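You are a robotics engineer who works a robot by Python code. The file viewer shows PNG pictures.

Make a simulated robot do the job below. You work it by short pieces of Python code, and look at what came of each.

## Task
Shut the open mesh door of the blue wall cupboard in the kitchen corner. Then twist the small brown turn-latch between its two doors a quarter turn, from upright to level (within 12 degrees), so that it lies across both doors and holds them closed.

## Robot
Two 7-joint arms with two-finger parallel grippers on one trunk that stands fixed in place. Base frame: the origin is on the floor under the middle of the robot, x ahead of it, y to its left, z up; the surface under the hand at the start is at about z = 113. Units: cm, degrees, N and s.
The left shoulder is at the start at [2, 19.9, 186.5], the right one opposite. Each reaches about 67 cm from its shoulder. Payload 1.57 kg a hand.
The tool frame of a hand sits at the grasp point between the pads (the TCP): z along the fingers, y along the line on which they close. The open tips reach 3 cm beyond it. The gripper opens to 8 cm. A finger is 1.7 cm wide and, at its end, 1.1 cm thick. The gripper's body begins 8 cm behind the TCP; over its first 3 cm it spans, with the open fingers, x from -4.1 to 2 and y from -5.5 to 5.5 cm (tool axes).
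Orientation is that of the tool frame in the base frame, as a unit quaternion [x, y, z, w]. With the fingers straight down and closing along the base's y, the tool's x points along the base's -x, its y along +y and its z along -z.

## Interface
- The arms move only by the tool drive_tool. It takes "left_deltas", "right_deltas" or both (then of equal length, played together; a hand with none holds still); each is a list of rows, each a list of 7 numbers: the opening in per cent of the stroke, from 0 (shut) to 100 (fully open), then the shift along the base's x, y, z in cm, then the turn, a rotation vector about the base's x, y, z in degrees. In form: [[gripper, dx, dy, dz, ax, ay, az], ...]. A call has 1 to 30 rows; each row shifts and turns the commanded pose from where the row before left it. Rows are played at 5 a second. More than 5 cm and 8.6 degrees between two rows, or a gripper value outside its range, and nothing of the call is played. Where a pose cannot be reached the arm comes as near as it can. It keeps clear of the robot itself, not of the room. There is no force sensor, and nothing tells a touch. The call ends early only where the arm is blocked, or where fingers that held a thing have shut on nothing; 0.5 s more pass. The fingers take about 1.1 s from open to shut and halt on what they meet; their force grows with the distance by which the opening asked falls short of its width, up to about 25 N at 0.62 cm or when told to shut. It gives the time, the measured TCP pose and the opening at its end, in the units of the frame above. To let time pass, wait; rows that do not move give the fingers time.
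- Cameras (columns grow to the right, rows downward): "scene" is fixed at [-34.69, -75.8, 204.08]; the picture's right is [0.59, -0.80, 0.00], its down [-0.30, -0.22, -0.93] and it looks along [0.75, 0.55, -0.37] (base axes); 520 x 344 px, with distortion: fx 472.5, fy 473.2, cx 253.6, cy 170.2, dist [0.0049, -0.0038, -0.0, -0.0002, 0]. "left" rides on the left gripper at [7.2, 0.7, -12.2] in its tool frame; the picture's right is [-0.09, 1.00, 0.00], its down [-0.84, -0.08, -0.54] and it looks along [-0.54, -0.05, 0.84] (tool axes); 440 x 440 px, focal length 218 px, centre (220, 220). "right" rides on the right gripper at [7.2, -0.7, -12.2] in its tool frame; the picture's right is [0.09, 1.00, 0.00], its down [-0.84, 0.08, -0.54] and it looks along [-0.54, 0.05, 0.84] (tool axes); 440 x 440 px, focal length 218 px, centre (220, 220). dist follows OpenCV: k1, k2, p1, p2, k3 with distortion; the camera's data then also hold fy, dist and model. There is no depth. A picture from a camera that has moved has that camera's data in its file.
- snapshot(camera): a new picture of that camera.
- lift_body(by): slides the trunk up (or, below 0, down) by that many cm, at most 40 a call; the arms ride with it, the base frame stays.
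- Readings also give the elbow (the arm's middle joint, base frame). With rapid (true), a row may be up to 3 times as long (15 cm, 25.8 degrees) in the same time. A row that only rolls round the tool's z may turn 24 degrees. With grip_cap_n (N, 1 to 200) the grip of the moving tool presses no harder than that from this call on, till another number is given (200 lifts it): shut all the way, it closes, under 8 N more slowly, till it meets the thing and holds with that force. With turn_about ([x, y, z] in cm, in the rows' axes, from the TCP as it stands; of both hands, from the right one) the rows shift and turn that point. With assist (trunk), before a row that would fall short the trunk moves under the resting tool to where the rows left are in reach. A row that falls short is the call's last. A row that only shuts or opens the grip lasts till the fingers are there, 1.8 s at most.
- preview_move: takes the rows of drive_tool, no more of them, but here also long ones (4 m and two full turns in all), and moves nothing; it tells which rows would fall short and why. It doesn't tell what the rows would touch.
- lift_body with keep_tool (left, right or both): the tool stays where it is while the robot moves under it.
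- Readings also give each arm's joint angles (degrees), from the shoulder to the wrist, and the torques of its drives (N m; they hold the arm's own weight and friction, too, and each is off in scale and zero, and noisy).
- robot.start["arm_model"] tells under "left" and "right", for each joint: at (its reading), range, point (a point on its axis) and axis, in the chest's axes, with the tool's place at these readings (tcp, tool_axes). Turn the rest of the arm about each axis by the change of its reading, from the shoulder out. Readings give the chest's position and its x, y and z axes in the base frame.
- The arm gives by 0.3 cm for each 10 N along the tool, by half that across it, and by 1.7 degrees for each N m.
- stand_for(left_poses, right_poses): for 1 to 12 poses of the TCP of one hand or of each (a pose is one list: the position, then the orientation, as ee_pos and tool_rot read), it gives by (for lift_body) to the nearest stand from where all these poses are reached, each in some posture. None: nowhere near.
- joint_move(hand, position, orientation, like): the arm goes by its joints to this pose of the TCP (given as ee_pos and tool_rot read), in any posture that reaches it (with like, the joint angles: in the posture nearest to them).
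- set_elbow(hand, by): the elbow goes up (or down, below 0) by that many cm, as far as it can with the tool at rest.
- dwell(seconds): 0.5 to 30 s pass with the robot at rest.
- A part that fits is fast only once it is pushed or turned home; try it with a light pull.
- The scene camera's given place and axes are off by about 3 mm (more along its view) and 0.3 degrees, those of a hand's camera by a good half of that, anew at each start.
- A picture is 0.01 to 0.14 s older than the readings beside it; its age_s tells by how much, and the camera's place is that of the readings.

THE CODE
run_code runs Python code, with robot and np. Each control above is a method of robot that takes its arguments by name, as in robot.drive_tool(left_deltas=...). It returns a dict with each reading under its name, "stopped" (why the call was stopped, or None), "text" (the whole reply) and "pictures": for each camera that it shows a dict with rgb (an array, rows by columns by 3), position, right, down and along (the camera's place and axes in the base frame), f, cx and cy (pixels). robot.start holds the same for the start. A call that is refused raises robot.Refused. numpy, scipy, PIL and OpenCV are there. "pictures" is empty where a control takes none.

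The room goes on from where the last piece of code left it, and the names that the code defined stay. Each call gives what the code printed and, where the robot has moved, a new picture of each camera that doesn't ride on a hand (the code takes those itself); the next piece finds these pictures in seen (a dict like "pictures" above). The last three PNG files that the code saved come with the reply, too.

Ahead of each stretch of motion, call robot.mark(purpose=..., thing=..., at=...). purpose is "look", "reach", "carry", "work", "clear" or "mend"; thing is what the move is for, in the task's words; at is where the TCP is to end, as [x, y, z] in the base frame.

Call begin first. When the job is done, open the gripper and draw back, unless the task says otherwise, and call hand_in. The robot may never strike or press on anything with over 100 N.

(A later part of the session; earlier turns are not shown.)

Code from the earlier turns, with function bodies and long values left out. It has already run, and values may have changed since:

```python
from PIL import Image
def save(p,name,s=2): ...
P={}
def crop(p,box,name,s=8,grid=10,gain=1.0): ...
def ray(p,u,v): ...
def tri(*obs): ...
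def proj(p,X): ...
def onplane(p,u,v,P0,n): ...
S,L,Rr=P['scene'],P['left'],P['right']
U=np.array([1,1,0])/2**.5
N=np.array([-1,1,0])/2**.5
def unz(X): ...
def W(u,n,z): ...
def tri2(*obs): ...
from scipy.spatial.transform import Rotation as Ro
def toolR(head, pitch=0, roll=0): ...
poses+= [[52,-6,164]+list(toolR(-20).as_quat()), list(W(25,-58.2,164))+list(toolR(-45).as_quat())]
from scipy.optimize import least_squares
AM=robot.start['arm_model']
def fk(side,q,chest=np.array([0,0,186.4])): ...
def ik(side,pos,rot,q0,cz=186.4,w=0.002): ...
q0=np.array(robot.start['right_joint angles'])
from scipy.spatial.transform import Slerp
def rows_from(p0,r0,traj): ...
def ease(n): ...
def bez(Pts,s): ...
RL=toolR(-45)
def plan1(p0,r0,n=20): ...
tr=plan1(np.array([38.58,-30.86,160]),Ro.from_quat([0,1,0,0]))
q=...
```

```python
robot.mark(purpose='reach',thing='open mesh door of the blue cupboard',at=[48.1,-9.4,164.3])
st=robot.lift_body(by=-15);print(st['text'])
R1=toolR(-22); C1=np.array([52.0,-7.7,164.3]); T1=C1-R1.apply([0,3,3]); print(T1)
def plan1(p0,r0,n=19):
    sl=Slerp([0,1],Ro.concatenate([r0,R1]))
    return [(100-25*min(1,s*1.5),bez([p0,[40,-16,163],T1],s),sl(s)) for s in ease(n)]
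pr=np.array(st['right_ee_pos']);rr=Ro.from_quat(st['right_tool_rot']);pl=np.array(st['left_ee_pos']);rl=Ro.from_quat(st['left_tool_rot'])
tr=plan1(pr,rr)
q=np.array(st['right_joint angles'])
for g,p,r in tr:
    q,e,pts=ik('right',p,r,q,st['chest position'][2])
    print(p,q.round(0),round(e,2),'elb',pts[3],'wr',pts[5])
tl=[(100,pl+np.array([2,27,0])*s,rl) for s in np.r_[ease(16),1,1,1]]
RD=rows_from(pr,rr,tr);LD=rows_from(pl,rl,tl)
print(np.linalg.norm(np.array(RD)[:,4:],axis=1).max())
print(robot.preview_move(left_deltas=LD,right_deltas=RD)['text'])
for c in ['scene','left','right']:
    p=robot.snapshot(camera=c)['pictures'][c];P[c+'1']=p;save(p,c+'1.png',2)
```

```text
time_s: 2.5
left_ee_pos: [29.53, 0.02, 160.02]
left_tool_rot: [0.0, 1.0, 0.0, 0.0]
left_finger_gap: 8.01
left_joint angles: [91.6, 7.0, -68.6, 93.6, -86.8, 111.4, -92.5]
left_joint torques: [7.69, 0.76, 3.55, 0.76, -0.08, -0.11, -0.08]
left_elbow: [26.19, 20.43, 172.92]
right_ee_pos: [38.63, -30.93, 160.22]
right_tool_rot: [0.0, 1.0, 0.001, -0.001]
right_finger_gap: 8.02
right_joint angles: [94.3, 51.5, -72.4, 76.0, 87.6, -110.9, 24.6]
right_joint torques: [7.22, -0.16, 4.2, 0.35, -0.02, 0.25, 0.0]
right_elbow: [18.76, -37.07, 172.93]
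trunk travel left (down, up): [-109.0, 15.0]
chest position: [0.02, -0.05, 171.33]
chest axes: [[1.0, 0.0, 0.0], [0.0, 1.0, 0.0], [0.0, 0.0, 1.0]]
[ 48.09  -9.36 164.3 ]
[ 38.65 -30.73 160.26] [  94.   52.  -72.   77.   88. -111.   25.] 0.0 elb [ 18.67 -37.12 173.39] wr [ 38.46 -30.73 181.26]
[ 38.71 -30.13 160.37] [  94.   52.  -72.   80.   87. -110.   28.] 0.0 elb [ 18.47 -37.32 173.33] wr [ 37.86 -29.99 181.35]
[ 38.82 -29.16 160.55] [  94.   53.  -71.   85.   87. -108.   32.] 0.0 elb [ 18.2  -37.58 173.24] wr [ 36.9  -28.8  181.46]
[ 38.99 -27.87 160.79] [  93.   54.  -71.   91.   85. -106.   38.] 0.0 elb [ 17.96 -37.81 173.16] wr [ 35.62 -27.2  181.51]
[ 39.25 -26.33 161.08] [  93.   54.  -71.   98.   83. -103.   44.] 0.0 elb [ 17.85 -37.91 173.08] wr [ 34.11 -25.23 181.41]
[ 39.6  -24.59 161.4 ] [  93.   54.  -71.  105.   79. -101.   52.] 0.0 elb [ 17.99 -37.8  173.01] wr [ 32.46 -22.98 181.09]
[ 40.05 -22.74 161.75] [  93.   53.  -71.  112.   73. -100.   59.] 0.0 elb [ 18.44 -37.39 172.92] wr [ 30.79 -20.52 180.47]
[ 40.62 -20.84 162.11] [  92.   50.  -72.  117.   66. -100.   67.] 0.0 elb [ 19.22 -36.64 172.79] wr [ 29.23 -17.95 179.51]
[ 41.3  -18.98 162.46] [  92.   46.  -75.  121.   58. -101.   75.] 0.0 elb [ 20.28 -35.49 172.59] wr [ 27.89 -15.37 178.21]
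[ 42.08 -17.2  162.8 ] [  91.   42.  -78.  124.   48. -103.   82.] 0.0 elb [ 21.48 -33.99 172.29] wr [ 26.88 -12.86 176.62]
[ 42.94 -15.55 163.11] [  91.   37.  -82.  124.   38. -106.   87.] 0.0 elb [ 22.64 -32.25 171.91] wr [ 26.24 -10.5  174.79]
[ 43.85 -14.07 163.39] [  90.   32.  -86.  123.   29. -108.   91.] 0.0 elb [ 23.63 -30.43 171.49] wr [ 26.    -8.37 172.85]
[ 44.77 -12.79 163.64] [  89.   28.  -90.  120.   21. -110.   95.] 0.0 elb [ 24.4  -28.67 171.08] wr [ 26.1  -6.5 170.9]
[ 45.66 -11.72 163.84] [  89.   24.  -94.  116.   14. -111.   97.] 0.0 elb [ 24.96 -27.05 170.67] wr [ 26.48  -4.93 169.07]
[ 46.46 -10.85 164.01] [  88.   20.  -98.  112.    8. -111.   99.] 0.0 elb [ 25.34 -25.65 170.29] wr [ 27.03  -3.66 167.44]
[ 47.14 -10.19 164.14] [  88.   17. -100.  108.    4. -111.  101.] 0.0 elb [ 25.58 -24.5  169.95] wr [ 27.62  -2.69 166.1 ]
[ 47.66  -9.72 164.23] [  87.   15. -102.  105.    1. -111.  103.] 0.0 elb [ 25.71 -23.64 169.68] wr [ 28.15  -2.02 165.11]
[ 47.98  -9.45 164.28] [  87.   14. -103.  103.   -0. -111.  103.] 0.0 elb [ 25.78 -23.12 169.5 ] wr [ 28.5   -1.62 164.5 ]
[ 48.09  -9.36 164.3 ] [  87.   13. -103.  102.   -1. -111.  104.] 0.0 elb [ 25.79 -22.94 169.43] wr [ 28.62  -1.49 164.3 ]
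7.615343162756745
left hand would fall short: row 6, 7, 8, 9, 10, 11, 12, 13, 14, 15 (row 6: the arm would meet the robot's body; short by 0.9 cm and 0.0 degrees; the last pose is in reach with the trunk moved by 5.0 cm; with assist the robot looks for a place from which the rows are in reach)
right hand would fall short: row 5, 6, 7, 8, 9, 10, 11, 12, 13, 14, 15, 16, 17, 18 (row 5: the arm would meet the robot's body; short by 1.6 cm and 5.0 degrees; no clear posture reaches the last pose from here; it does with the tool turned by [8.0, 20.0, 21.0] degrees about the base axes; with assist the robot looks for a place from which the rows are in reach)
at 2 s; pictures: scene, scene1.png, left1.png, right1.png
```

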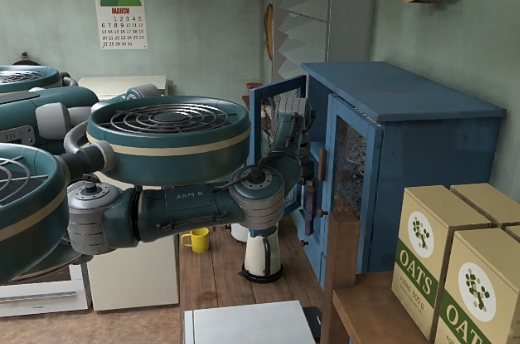

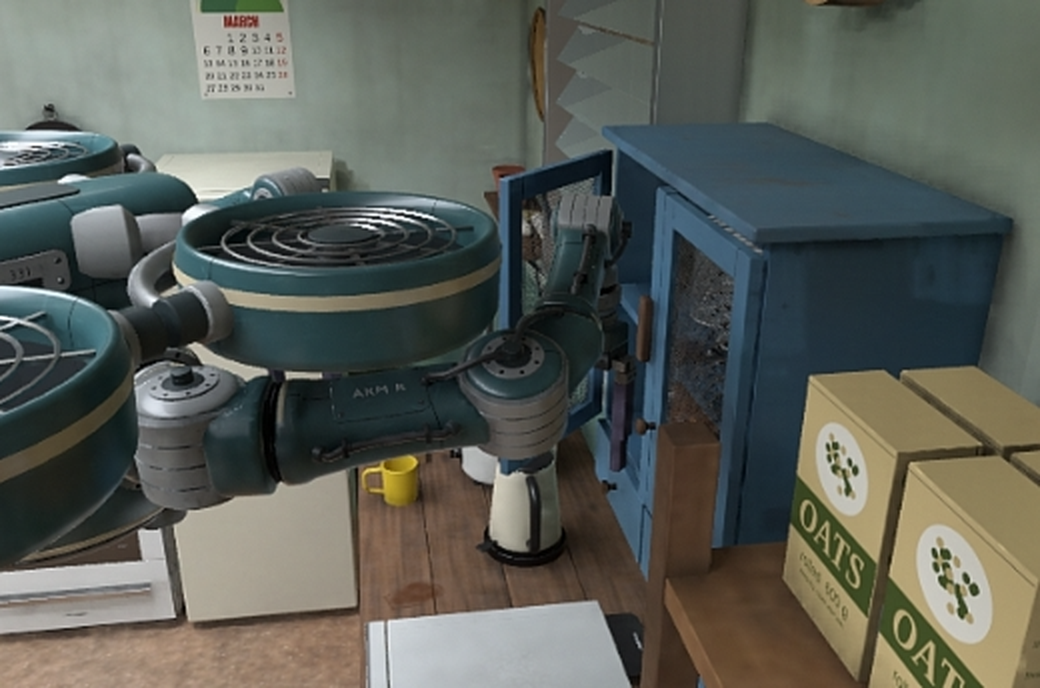

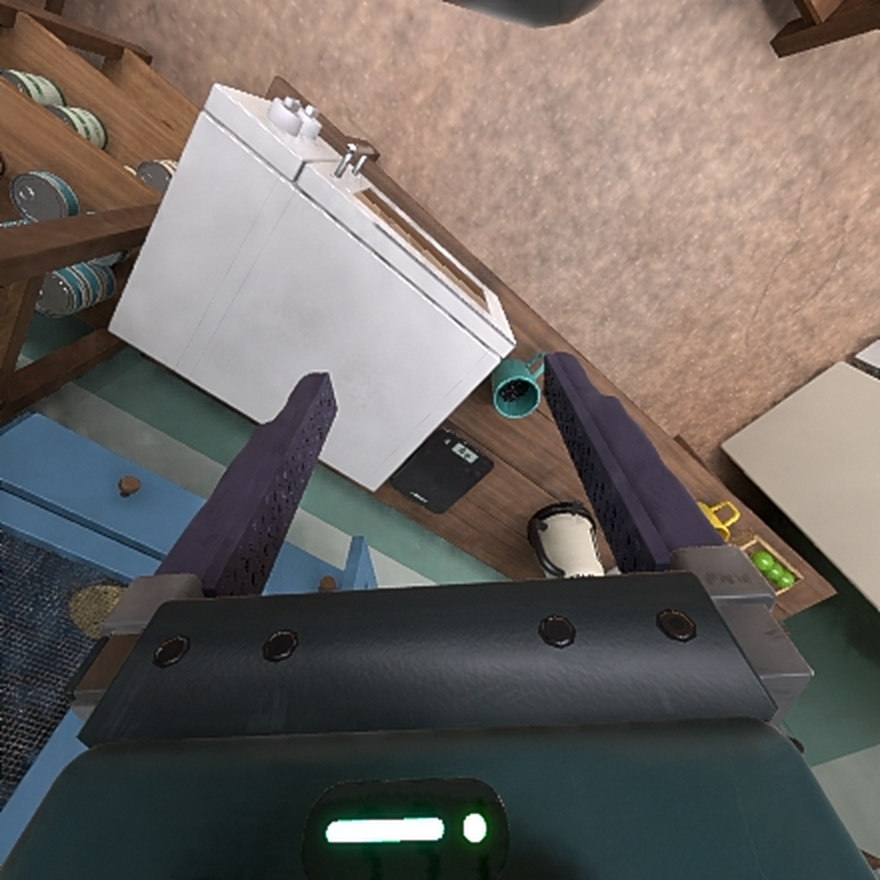

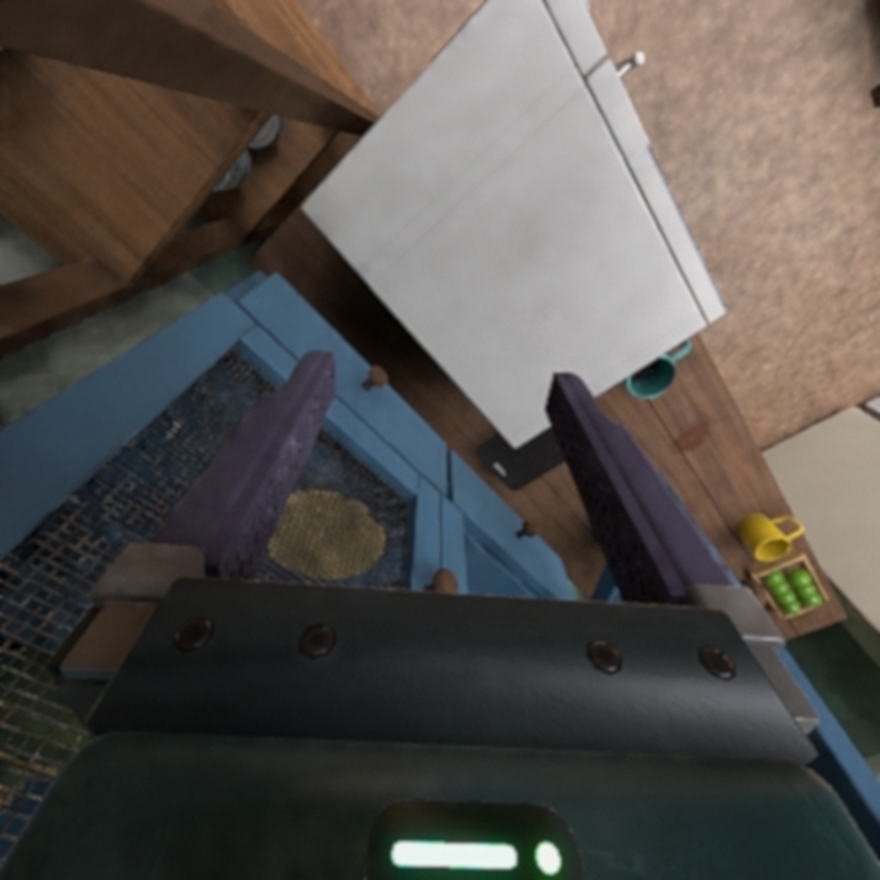

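```python
def planL(n=14,pad=0):
    return [(100,bez([pl,[41,8,160],[38,27,160]],s),rl) for s in np.r_[ease(n),np.ones(pad)]]
print(robot.preview_move(left_deltas=rows_from(pl,rl,planL()))['text'])
def plan1(p0,r0,n=20,pad=0,mid=(37.5,-16,173)):
    sl=Slerp([0,1],Ro.concatenate([r0,R1]))
    w0=p0-r0.apply([0,0,21]);w1=T1-R1.apply([0,0,21])
    return [(100-25*min(1,s*1.5),bez([w0,mid,w1],s)+sl(s).apply([0,0,21]),sl(s)) for s in np.r_[np.zeros(pad),ease(n)]]
for mid in [(37.5,-16,173),(33,-14,173),(31,-12,173),(29,-10,173),(31,-10,178)]:
    tr=plan1(pr,rr,20,3,mid);RD=rows_from(pr,rr,tr);LD=rows_from(pl,rl,planL(14,9))
    print(mid,robot.preview_move(left_deltas=LD,right_deltas=RD)['text'])
    print(np.array([p+r.apply([0,g*.04,3]) for g,p,r in tr[4::2]]))
S1=P['scene1'];crop(S1,(235,55,345,245),'a.png',7,gain=1.5)
```

```text
every row is in reach
(37.5, -16, 173) every row is in reach
[[ 39.5  -26.41 156.81]
 [ 41.98 -24.96 155.81]
 [ 45.57 -22.8  154.87]
 [ 49.43 -20.23 154.7 ]
 [ 52.58 -17.48 155.69]
 [ 54.27 -14.74 157.7 ]
 [ 54.42 -12.01 160.13]
 [ 53.52  -9.75 162.32]
 [ 52.46  -8.23 163.79]
 [ 52.    -7.7  164.3 ]]
(33, -14, 173) every row is in reach
[[ 39.29 -26.31 156.81]
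 [ 41.2  -24.61 155.81]
 [ 44.1  -22.15 154.87]
 [ 47.39 -19.32 154.7 ]
 [ 50.33 -16.48 155.69]
 [ 52.23 -13.83 157.7 ]
 [ 52.95 -11.36 160.13]
 [ 52.75  -9.4  162.32]
 [ 52.24  -8.14 163.79]
 [ 52.    -7.7  164.3 ]]
(31, -12, 173) every row is in reach
[[ 39.19 -26.22 156.81]
 [ 40.86 -24.27 155.81]
 [ 43.44 -21.49 154.87]
 [ 46.49 -18.42 154.7 ]
 [ 49.33 -15.48 155.69]
 [ 51.33 -12.93 157.7 ]
 [ 52.29 -10.7  160.13]
 [ 52.4   -9.06 162.32]
 [ 52.15  -8.04 163.79]
 [ 52.    -7.7  164.3 ]]
(29, -10, 173) every row is in reach
[[ 39.1  -26.12 156.81]
 [ 40.51 -23.92 155.81]
 [ 42.79 -20.84 154.87]
 [ 45.58 -17.51 154.7 ]
 [ 48.33 -14.48 155.69]
 [ 50.42 -12.02 157.7 ]
 [ 51.64 -10.05 160.13]
 [ 52.06  -8.71 162.32]
 [ 52.05  -7.95 163.79]
 [ 52.    -7.7  164.3 ]]
(31, -10, 178) every row is in reach
[[ 39.19 -26.12 157.05]
 [ 40.86 -23.92 156.68]
 [ 43.44 -20.84 156.51]
 [ 46.49 -17.51 156.96]
 [ 49.33 -14.48 158.19]
 [ 51.33 -12.02 159.96]
 [ 52.29 -10.05 161.77]
 [ 52.4   -8.71 163.19]
 [ 52.15  -7.95 164.03]
 [ 52.    -7.7  164.3 ]]
at 2 s; pictures: scene, a.png
```

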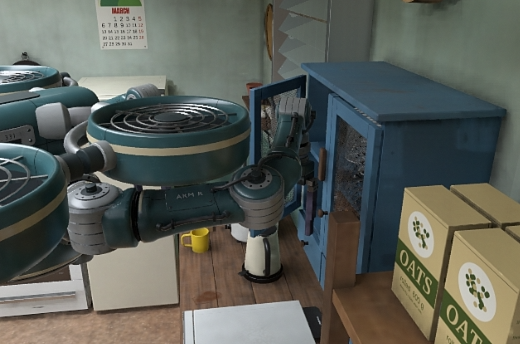

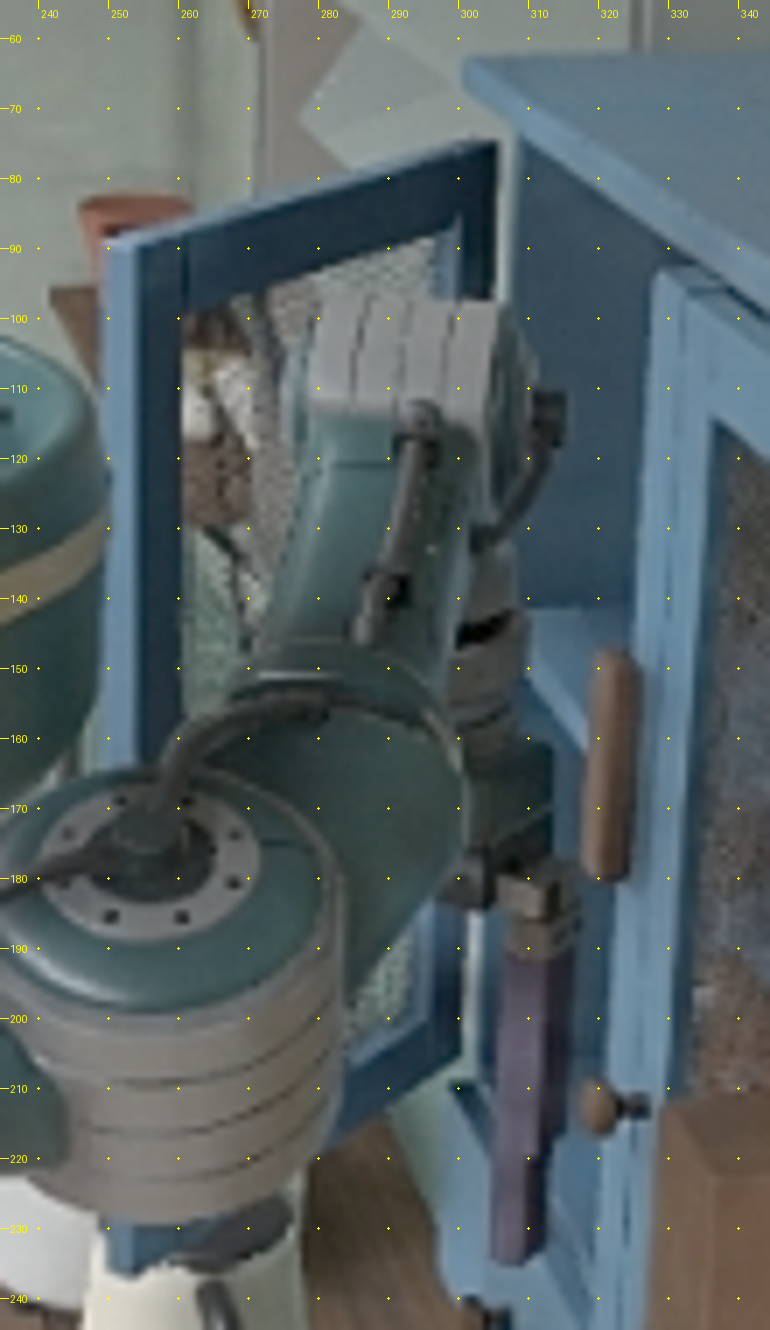

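```python
R1=toolR(-20); C1=np.array([50.6,-7.6,164.3]); T1=C1-R1.apply([0,3,3]); print(T1)
tr=plan1(pr,rr,20,3,(29.5,-9,175));RD=rows_from(pr,rr,tr);LD=rows_from(pl,rl,planL(14,9))
tips=np.array([p+r.apply([0,g*.04+1.1,3]) for g,p,r in tr]);print(tips[10:])
pv=robot.preview_move(left_deltas=LD,right_deltas=RD)['text'];print(pv)
dmin=np.linalg.norm(tips[:,:2]-[52.8,-11],axis=1).min();print(dmin)
if pv.startswith('every') and dmin>2.2:
    robot.mark(purpose='reach',thing='open mesh door of the blue cupboard',at=[float(x) for x in T1])
    st=robot.drive_tool(left_deltas=LD,right_deltas=RD);print(st['text'])
    for c in ['right','left']:
        p=robot.snapshot(camera=c)['pictures'][c];P[c+'2']=p
    Image.fromarray(P['right2']['rgb'][::-1,::-1]).resize((1100,1100),Image.LANCZOS).save('r2.png')
```

```text
[ 46.75  -9.39 164.3 ]
[[ 45.76 -15.78 155.55]
 [ 47.15 -14.14 155.96]
 [ 48.41 -12.66 156.62]
 [ 49.48 -11.35 157.5 ]
 [ 50.3  -10.25 158.54]
 [ 50.89  -9.26 159.64]
 [ 51.23  -8.45 160.74]
 [ 51.36  -7.81 161.76]
 [ 51.34  -7.32 162.64]
 [ 51.24  -6.98 163.36]
 [ 51.11  -6.74 163.88]
 [ 51.01  -6.61 164.19]
 [ 50.98  -6.57 164.3 ]]
every row is in reach
2.5865790062361604
time_s: 7.3
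left_ee_pos: [38.03, 27.0, 159.89]
left_tool_rot: [0.0, 1.0, 0.0, 0.0]
left_finger_gap: 8.01
left_joint angles: [90.1, 48.5, -66.8, 83.0, -92.9, 113.1, -146.0]
left_joint torques: [7.95, 0.37, 3.7, 1.07, 0.0, 0.0, -0.04]
left_elbow: [19.57, 36.29, 172.66]
right_ee_pos: [46.79, -9.25, 164.05]
right_tool_rot: [0.123, 0.695, -0.123, 0.697]
right_finger_gap: 6.0
right_joint angles: [84.0, 15.6, -101.2, 107.1, -5.3, -112.4, 101.3]
right_joint torques: [7.73, -0.03, 4.72, 0.14, -1.07, 0.05, 0.0]
right_elbow: [25.69, -23.85, 168.53]
left joints allow a turn about the tool's z of: [20.0, -310.0]
right joints allow a turn about the tool's z of: [130.0, -50.0]
trunk travel left (down, up): [-109.0, 15.0]
chest position: [-0.1, 0.02, 171.46]
chest axes: [[1.0, 0.0, 0.0], [0.0, 1.0, 0.0], [0.0, 0.0, 1.0]]
at 7 s; pictures: scene, r2.png
```

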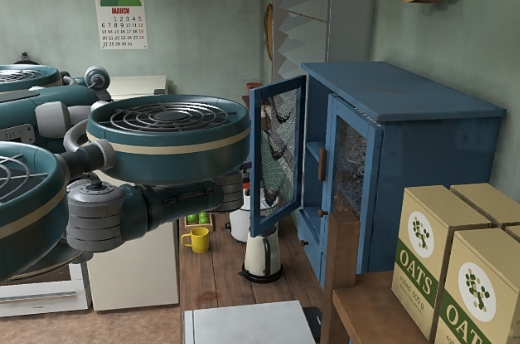

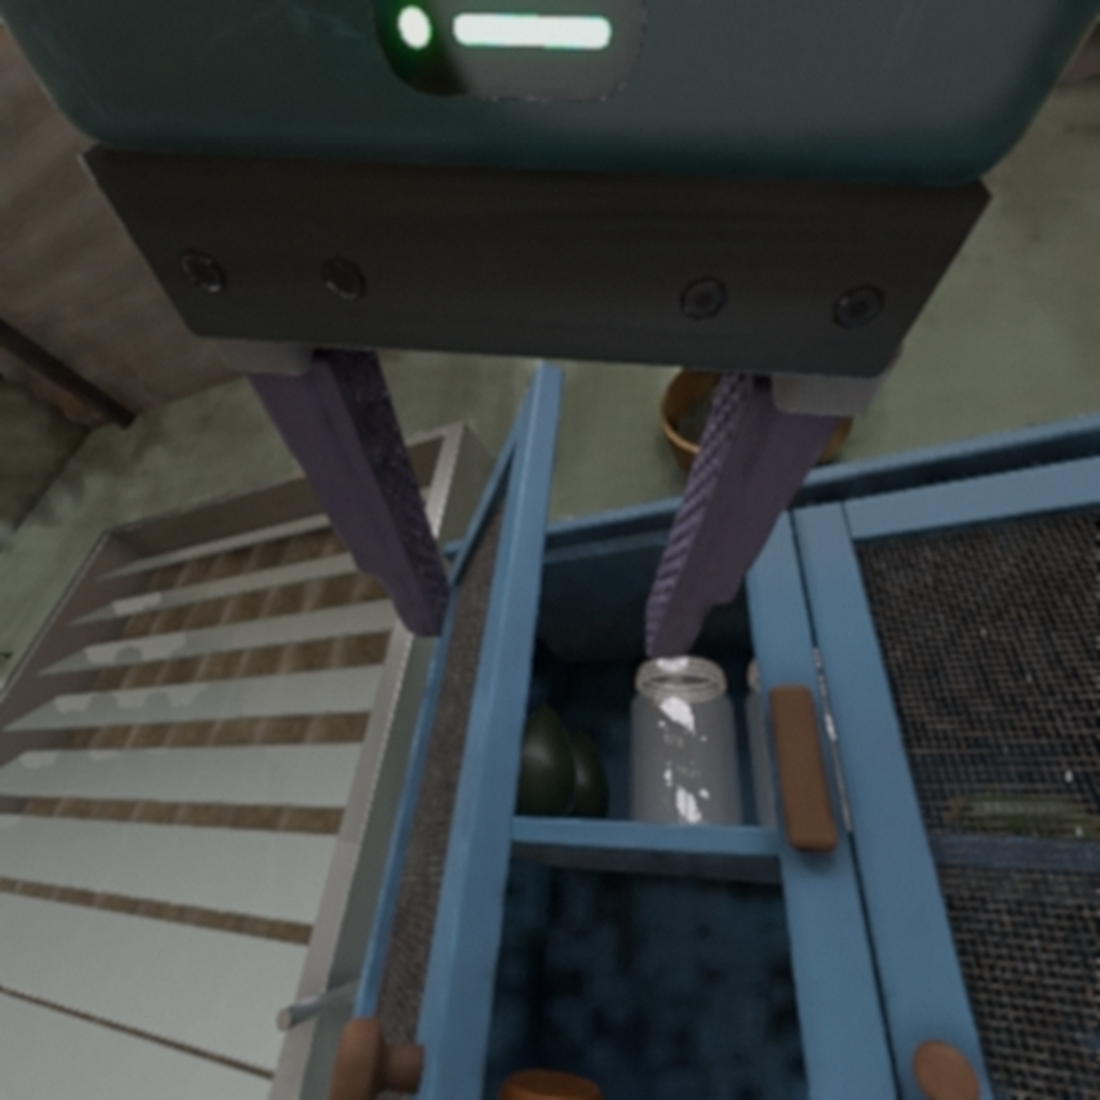

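```python
R2=P['right2'];S2=seen['scene']
crop(R2,(30,0,170,260),'a.png',5,gain=1.6)
crop(R2,(200,0,320,310),'b.png',4,gain=1.6)
crop(R2,(85,85,150,190),'c.png',12,grid=5,gain=1.6)
print({k:v for k,v in R2.items() if k!='rgb'})
```

```text
{'position': array([ 35.01,  -5.74, 156.95]), 'right': array([ 0.34,  0.94, -0.09]), 'down': array([-0.49,  0.26,  0.83]), 'along': array([ 0.8 , -0.24,  0.54]), 'f': 217.7, 'cx': 220.0, 'cy': 220.0, 'age_s': 0.125}
at 7 s; pictures: a.png, b.png, c.png
```

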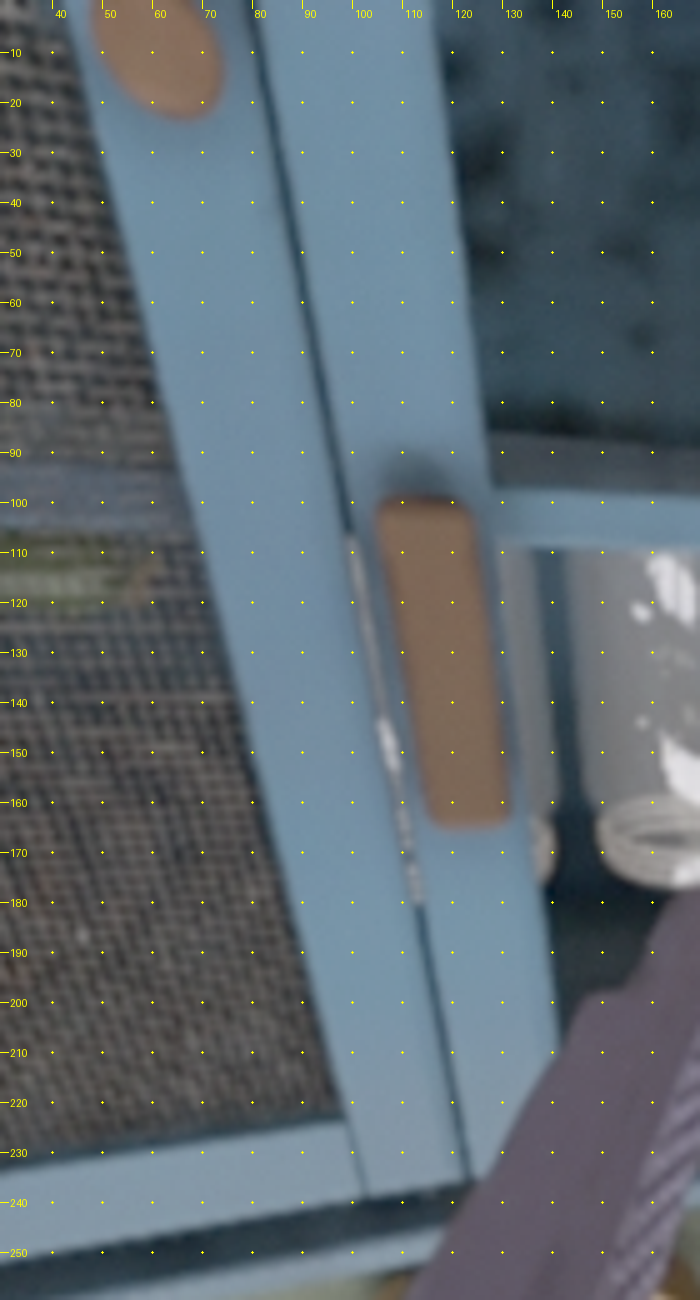

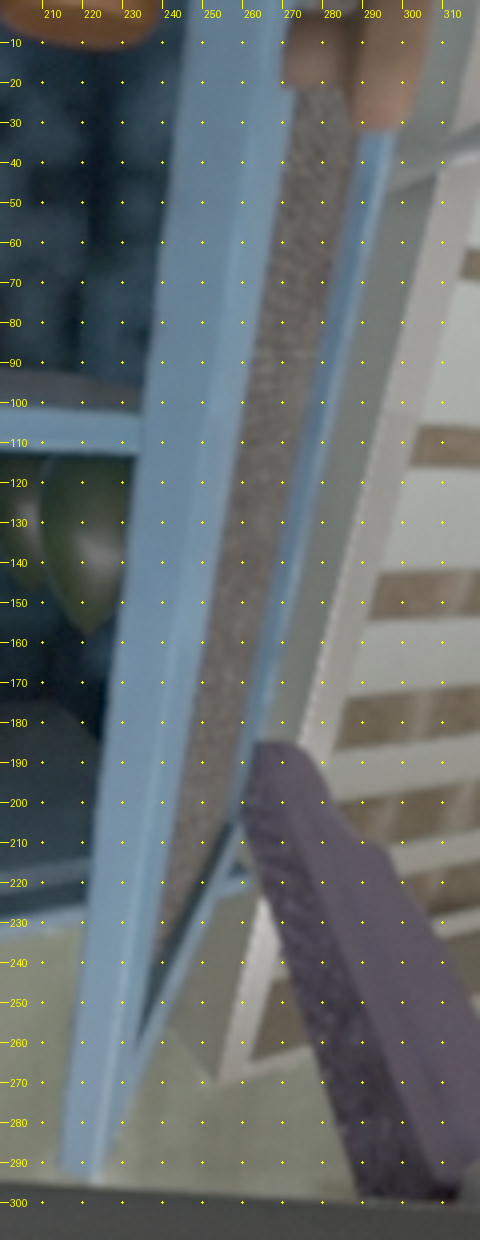

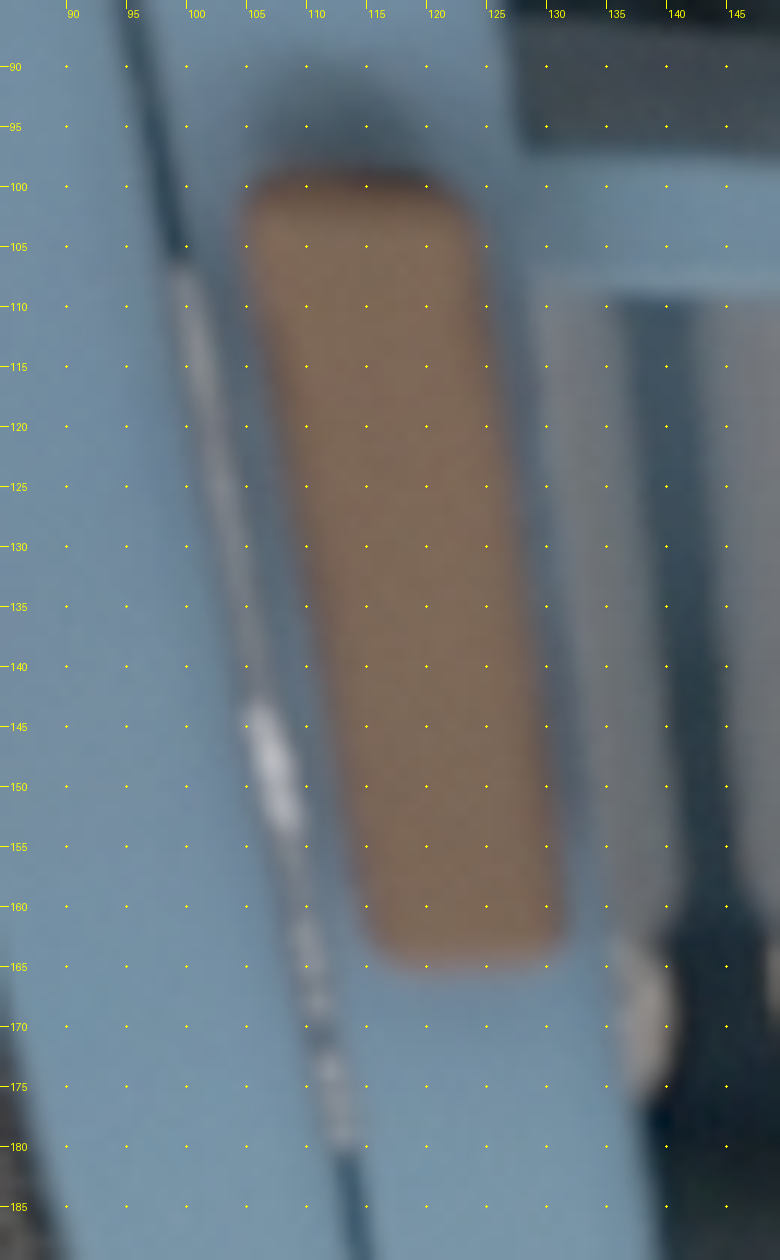

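```python
def show(nm,r): print(nm,r[0],unz(r[0]),r[1])
show('door top outer corner',tri((S1,249.5,88.5),(R2,222.5,294.5)))
show('door top inner corner',tri((S1,253.8,89.7),(R2,214,291.5)))
show('closed door top corner',tri((S1,330.5,96),(R2,123.5,236)))
show('closed mesh corner',tri((S1,335.5,114),(R2,99,224)))
show('closed knob',tri((S,320,212.5),(Rr,221.5,227.5),(R2,61,8)))
show('latch bottom front',tri((S,318,179.5),(R2,114,100.5),(Rr,234,264.5)))
show('latch top front',tri((S,320,148.3),(R2,123.5,164.5)))
show('hinge top',tri((S1,301.5,74.5),(R2,253,223)))
for nm,uv,n in [('gap',(98,100),-61.2),('gap',(81,10),-61.2),('gap',(122,230),-61.2),('post edge',(127.5,90),-61.2),('mesh edge',(68,100),-61.2),
   ('lat L',(105,105),-59.7),('lat R',(124.3,105),-59.7),('lat L',(114.6,160),-59.7),('lat R',(131.7,160),-59.7),('lat bot',(114,100),-59.7),('lat top',(123.5,165),-59.7)]:
    print(nm,unz(onplane(R2,*uv,N*n,N)))
# depth from side views
for nm,p,uv,u in [('gap S',S,(327,170),19.9),('post edge S',S,(322,190),23.1),('latch front S',S,(318,165),22.3),('latch back S',S,(325.3,165),20.6),('gap Rr',Rr,(220.3,260),19.9),('post edge Rr',Rr,(230.5,250),23.1),('latch front Rr',Rr,(237.5,285),22.3),('latch back Rr',Rr,(226.3,285),20.6)]:
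    print(nm,unz(onplane(p,*uv,U*u,U)))
```

```text
door top outer corner [ 53.37  -9.7  180.72] [ 30.88 -44.6  180.72] [0.05 0.05]
door top inner corner [ 53.33 -10.92 180.62] [ 29.99 -45.44 180.62] [0.01 0.01]
closed door top corner [ 57.59 -28.8  180.64] [ 20.36 -61.08 180.64] [0.16 0.16]
closed mesh corner [ 55.54 -31.19 177.54] [ 17.21 -61.33 177.54] [0.01 0.01]
closed knob [ 55.34 -28.87 153.04] [ 18.72 -59.55 153.04] [0.2  0.17 0.09]
latch bottom front [ 57.72 -26.61 160.25] [ 22.   -59.63 160.25] [0.11 0.04 0.08]
latch top front [ 57.89 -26.73 168.  ] [ 22.03 -59.84 168.  ] [0.17 0.17]
hinge top [ 74.36 -10.52 181.48] [ 45.14 -60.02 181.48] [0.73 0.73]
gap [ 20.34 -61.2  160.4 ]
gap [ 20.34 -61.2  152.61]
gap [ 20.25 -61.2  179.28]
post edge [ 23.74 -61.2  159.17]
mesh edge [ 17.32 -61.2  160.55]
lat L [ 20.98 -59.7  160.71]
lat R [ 23.04 -59.7  160.63]
lat L [ 20.97 -59.7  167.11]
lat R [ 23.05 -59.7  167.23]
lat bot [ 22.01 -59.7  160.16]
lat top [ 21.94 -59.7  167.85]
gap S [ 19.9  -61.07 163.52]
post edge S [ 23.1  -61.17 157.03]
latch front S [ 22.3  -59.58 163.93]
latch back S [ 20.6  -60.82 164.51]
gap Rr [ 19.9  -60.88 159.89]
post edge Rr [ 23.1  -60.91 154.43]
latch front Rr [ 22.3  -59.43 164.48]
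latch back Rr [ 20.6  -60.31 165.11]
at 7 s; pictures: none, as the robot has not moved
```

```python
HU,HN,LZ,LU=47.1,-61.1,164.1,22.0
def arcC(th,r): t=np.radians(th); return W(HU-r*np.cos(t),HN+r*np.sin(t),LZ)
pr=np.array(st['right_ee_pos']);rr=Ro.from_quat(st['right_tool_rot'])
C0=pr+rr.apply([0,3,3])
A=arcC(44,21.7)
dense=[(bez([C0,[A[0]-.1,-7.7,LZ],A],s),-20) for s in np.linspace(0,1,40)]
for th in np.linspace(44,0,120)[1:]:
    k=np.clip((44-th)/38,0,1);k=k*k*(3-2*k)
    dense.append((arcC(th,21.7+.4*k),-20-25*k))
Cs=np.array([d[0] for d in dense]);Hs=np.array([d[1] for d in dense])
sl_=np.r_[0,np.cumsum(np.linalg.norm(np.diff(Cs,axis=0),axis=1))]
tr=[]
for s in ease(26)*sl_[-1]:
    C=np.array([np.interp(s,sl_,Cs[:,i]) for i in range(3)]);r=toolR(np.interp(s,sl_,Hs))
    tr.append((75,C-r.apply([0,3,3]),r))
q=np.array(st['right_joint angles'])
for g,p,r in tr:
    q,e,pts=ik('right',p,r,q,171.4)
    print(p+r.apply([0,3,3]),unz(p+r.apply([0,3,3])),unz(p+r.apply([0,-3,3])),q.round(0),round(e,2))
RD=rows_from(pr,rr,tr)
print(robot.preview_move(right_deltas=RD)['text'])
for sg in (1,-1):
    t2=tr[1::2]+[(75,tr[-1][1],toolR(-45,0,sg*a)) for a in range(10,101,10)]
    print(sg,robot.preview_move(right_deltas=rows_from(pr,rr,t2))['text'])
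for y in (3,-3):
    print([proj(R2,pr+rr.apply([x,y,3])) for x in (.85,-.85)])
crop(R2,(150,165,300,225),'a.png',8,grid=5,gain=1.8)
```

```text
[ 50.72  -7.47 164.06] [ 30.58 -41.14 164.06] [ 25.15 -43.68 164.06] [  84.   16. -101.  107.   -5. -112.  101.] 0.0
[ 50.96  -7.48 164.06] [ 30.74 -41.33 164.06] [ 25.31 -43.86 164.06] [  84.   16. -101.  106.   -5. -112.  101.] 0.0
[ 51.36  -7.53 164.07] [ 31.   -41.64 164.07] [ 25.56 -44.18 164.07] [  84.   16. -101.  105.   -5. -111.  101.] 0.0
[ 51.91  -7.61 164.07] [ 31.33 -42.09 164.07] [ 25.89 -44.62 164.07] [  84.   16. -101.  104.   -5. -109.  101.] 0.0
[ 52.59  -7.77 164.08] [ 31.69 -42.69 164.08] [ 26.25 -45.22 164.08] [  84.   16. -101.  102.   -5. -107.  101.] 0.0
[ 53.37  -8.08 164.09] [ 32.02 -43.45 164.09] [ 26.59 -45.99 164.09] [  84.   16. -101.  100.   -5. -105.  101.] 0.0
[ 54.14  -8.64 164.09] [ 32.18 -44.39 164.09] [ 26.74 -46.93 164.09] [  85.   17. -101.   99.   -5. -103.  101.] 0.0
[ 54.69  -9.54 164.1 ] [ 31.92 -45.42 164.1 ] [ 26.48 -47.95 164.1 ] [  85.   19. -101.   99.   -5. -101.  102.] 0.0
[ 54.82 -10.69 164.1 ] [ 31.21 -46.32 164.1 ] [ 25.77 -48.85 164.1 ] [  85.   21. -101.  100.   -5. -100.  102.] 0.0
[ 54.89 -11.92 164.1 ] [ 30.38 -47.24 164.1 ] [ 24.9  -49.69 164.1 ] [  85.   23. -101.  101.   -5. -100.  102.] 0.0
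[ 55.02 -13.21 164.1 ] [ 29.56 -48.25 164.1 ] [ 24.01 -50.52 164.1 ] [  85.   24. -101.  101.   -5. -101.  102.] 0.0
[ 55.22 -14.53 164.1 ] [ 28.78 -49.32 164.1 ] [ 23.13 -51.34 164.1 ] [  85.   24. -101.  100.   -4. -102.  102.] 0.0
[ 55.5  -15.85 164.1 ] [ 28.04 -50.45 164.1 ] [ 22.29 -52.16 164.1 ] [  85.   24. -100.   97.   -4. -103.  102.] 0.0
[ 55.86 -17.15 164.1 ] [ 27.37 -51.63 164.1 ] [ 21.52 -52.99 164.1 ] [  85.   23. -100.   94.   -3. -104.  102.] 0.0
[ 56.28 -18.42 164.1 ] [ 26.78 -52.82 164.1 ] [ 20.86 -53.83 164.1 ] [  84.   22.  -99.   90.   -2. -105.  102.] 0.0
[ 56.78 -19.61 164.1 ] [ 26.28 -54.01 164.1 ] [ 20.32 -54.7  164.1 ] [  84.   21.  -99.   86.   -2. -105.  102.] 0.0
[ 57.31 -20.72 164.1 ] [ 25.87 -55.18 164.1 ] [ 19.89 -55.6  164.1 ] [  84.   19.  -99.   82.   -1. -104.  102.] 0.0
[ 57.88 -21.74 164.1 ] [ 25.56 -56.3  164.1 ] [ 19.56 -56.51 164.1 ] [  84.   19.  -98.   78.   -1. -103.  102.] 0.0
[ 58.46 -22.63 164.1 ] [ 25.33 -57.34 164.1 ] [ 19.33 -57.41 164.1 ] [  84.   18.  -98.   75.   -1. -102.  101.] 0.0
[ 59.02 -23.41 164.1 ] [ 25.18 -58.29 164.1 ] [ 19.18 -58.3  164.1 ] [  84.   18.  -98.   72.   -1. -100.  101.] 0.0
[ 59.54 -24.06 164.1 ] [ 25.09 -59.12 164.1 ] [ 19.09 -59.12 164.1 ] [ 84.  18. -98.  71.  -1. -98. 101.] 0.0
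[ 60.   -24.59 164.1 ] [ 25.04 -59.82 164.1 ] [ 19.04 -59.82 164.1 ] [ 84.  18. -98.  69.  -1. -96. 101.] 0.0
[ 60.37 -25.   164.1 ] [ 25.01 -60.37 164.1 ] [ 19.01 -60.37 164.1 ] [ 84.  18. -98.  68.  -1. -95. 101.] 0.0
[ 60.65 -25.29 164.1 ] [ 25.   -60.77 164.1 ] [ 19.   -60.77 164.1 ] [ 84.  18. -98.  67.  -1. -94. 101.] 0.0
[ 60.82 -25.47 164.1 ] [ 25.   -61.02 164.1 ] [ 19.   -61.02 164.1 ] [ 84.  18. -98.  66.  -1. -93. 101.] 0.0
[ 60.88 -25.53 164.1 ] [ 25.  -61.1 164.1] [ 19.  -61.1 164.1] [ 84.  18. -98.  66.  -1. -93. 101.] 0.0
every row is in reach
1 every row is in reach
-1 every row is in reach
[array([261.24, 182.14]), array([257.11, 202.02])]
[array([181.13, 175.39]), array([181.26, 196.01])]
at 7 s; pictures: scene, a.png
```

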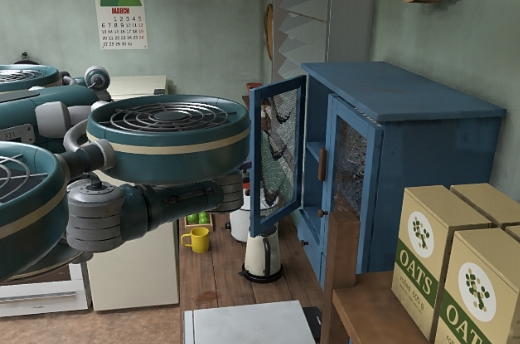

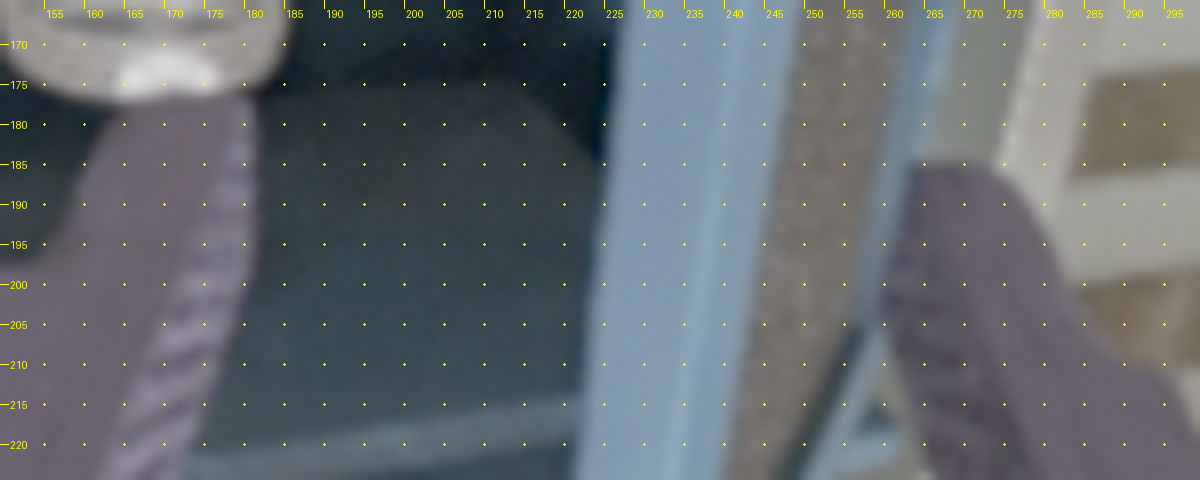

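```python
robot.mark(purpose='work',thing='open mesh door of the blue cupboard',at=[float(x) for x in tr[-1][1]])
st=robot.drive_tool(right_deltas=RD);print(st['stopped']);print(st['text'])
print(unz(np.array(st['right_ee_pos'])))
R3=robot.snapshot(camera='right')['pictures']['right'];S3=robot.snapshot(camera='scene')['pictures']['scene']
def flip(p,name,gain=1.5): Image.fromarray((255*(p['rgb'][::-1,::-1]/255.)**(1/gain)).astype(np.uint8)).resize((1100,1100),Image.LANCZOS).save(name)
flip(R3,'r3.png');crop(S3,(260,60,370,260),'a.png',7,gain=1.5)
```

```text
None
time_s: 12.8
left_ee_pos: [38.03, 27.0, 159.89]
left_tool_rot: [0.0, 1.0, 0.0, 0.0]
left_finger_gap: 8.01
left_joint angles: [90.0, 48.5, -66.8, 83.1, -93.0, 113.0, -146.0]
left_joint torques: [8.27, 0.24, 3.83, 0.95, -0.01, -0.01, -0.07]
left_elbow: [19.5, 36.39, 172.69]
right_ee_pos: [56.69, -25.56, 164.27]
right_tool_rot: [0.27, 0.652, -0.269, 0.656]
right_finger_gap: 6.0
right_joint angles: [83.2, 18.7, -97.0, 66.0, -1.9, -92.7, 101.2]
right_joint torques: [9.8, -0.71, 3.9, -0.59, -1.05, 0.03, -0.05]
right_elbow: [25.27, -25.01, 168.44]
right joints allow a turn about the tool's z of: [100.0, -110.0]
trunk travel left (down, up): [-109.0, 15.0]
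chest position: [-0.1, 0.02, 171.51]
chest axes: [[1.0, 0.0, 0.0], [0.0, 1.0, 0.0], [0.0, 0.0, 1.0]]
[ 22.01 -58.16 164.27]
at 13 s; pictures: scene, r3.png, a.png
```

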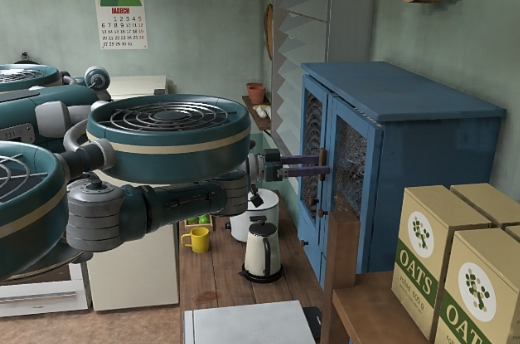

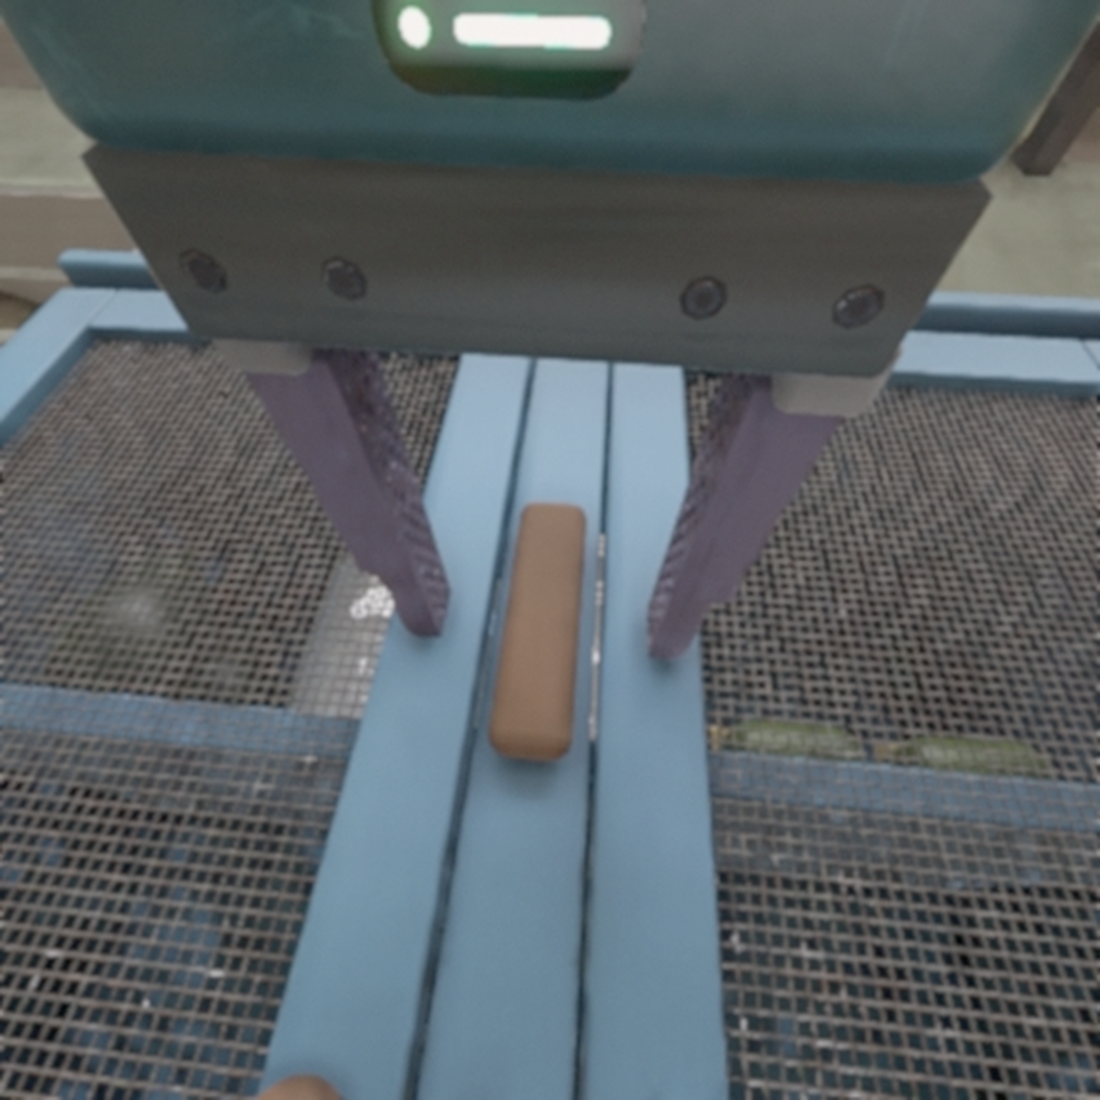

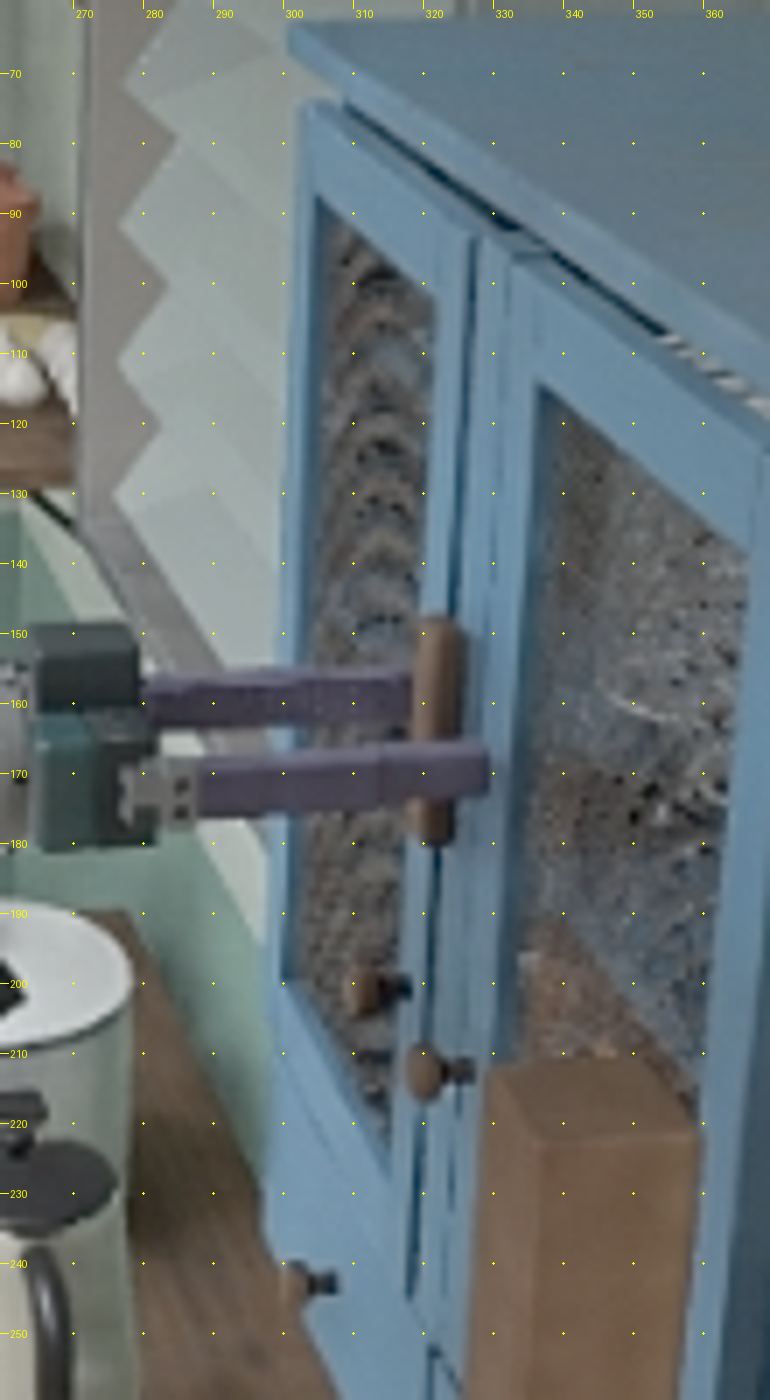

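```python
crop(S3,(300,140,345,225),'a.png',14,grid=5,gain=1.5)
crop(R3,(150,120,300,250),'b.png',8,grid=5,gain=1.3)
print(unz(onplane(S3,312,200.3,[0,0,153.2],[0,0,1])),unz(onplane(S3,320,212.5,[0,0,153.2],[0,0,1])))
pr=np.array(st['right_ee_pos']);rr=Ro.from_quat(st['right_tool_rot'])
print([proj(S3,pr+rr.apply([x,y,3])) for x in (.7,-.7) for y in (-3,-4.1)])
g=S3['rgb'].astype(float).mean(2);g2=S2['rgb'].astype(float).mean(2)
for v in (110,120,130,230): print(v,g[v,312:336].round(0),'\n   ',g2[v,312:336].round(0))
```

```text
[ 25.62 -59.53 153.2 ] [ 18.8  -59.64 153.2 ]
[array([328.55, 171.16]), array([329.99, 172.96]), array([328.89, 165.49]), array([330.34, 167.24])]
110 [ 39.  52.  63.  64.  65.  61.  53.  52.  61.  73.  98. 106. 107.  97.
  49.  74. 104. 101. 102.  93.  97. 103. 100. 101.] 
    [ 39.  37.  39.  38.  39.  39.  38.  38.  39.  39.  40.  40.  39.  39.
  37.  76. 106. 100. 101.  94.  95. 101. 100. 102.]
120 [ 60.  62.  61.  66.  59.  51.  46.  45.  51.  74. 108. 107. 111.  76.
  45.  93. 105. 104. 102.  96. 102. 103. 104. 100.] 
    [ 38.  40.  38.  39.  40.  39.  40.  40.  41.  41.  42.  42.  41.  39.
  49.  96. 106. 103. 101.  95. 101. 102. 103.  99.]
130 [ 61.  45.  47.  49.  47.  60.  54.  41.  47.  99. 111. 111. 104.  41.
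  76. 108. 106. 108. 101.  96. 106. 106. 110.  87.] 
    [ 38.  39.  39.  39.  38.  39.  39.  38.  40.  40.  42.  39.  40.  44.
  87. 109. 106. 107. 100.  96. 106. 106. 109.  88.]
230 [112. 114. 111. 107. 102. 103.  88.  29.  91. 102.  99. 101.  63.  98.
  97.  91.  67.  63.  62.  62.  62.  62.  63.  60.] 
    [ 66.  62.  51.  59.  70.  69.  65.  64. 102. 109. 107. 108.  67. 105.
 103.  92.  71.  64.  63.  63.  64.  62.  62.  61.]
at 13 s; pictures: a.png, b.png
```

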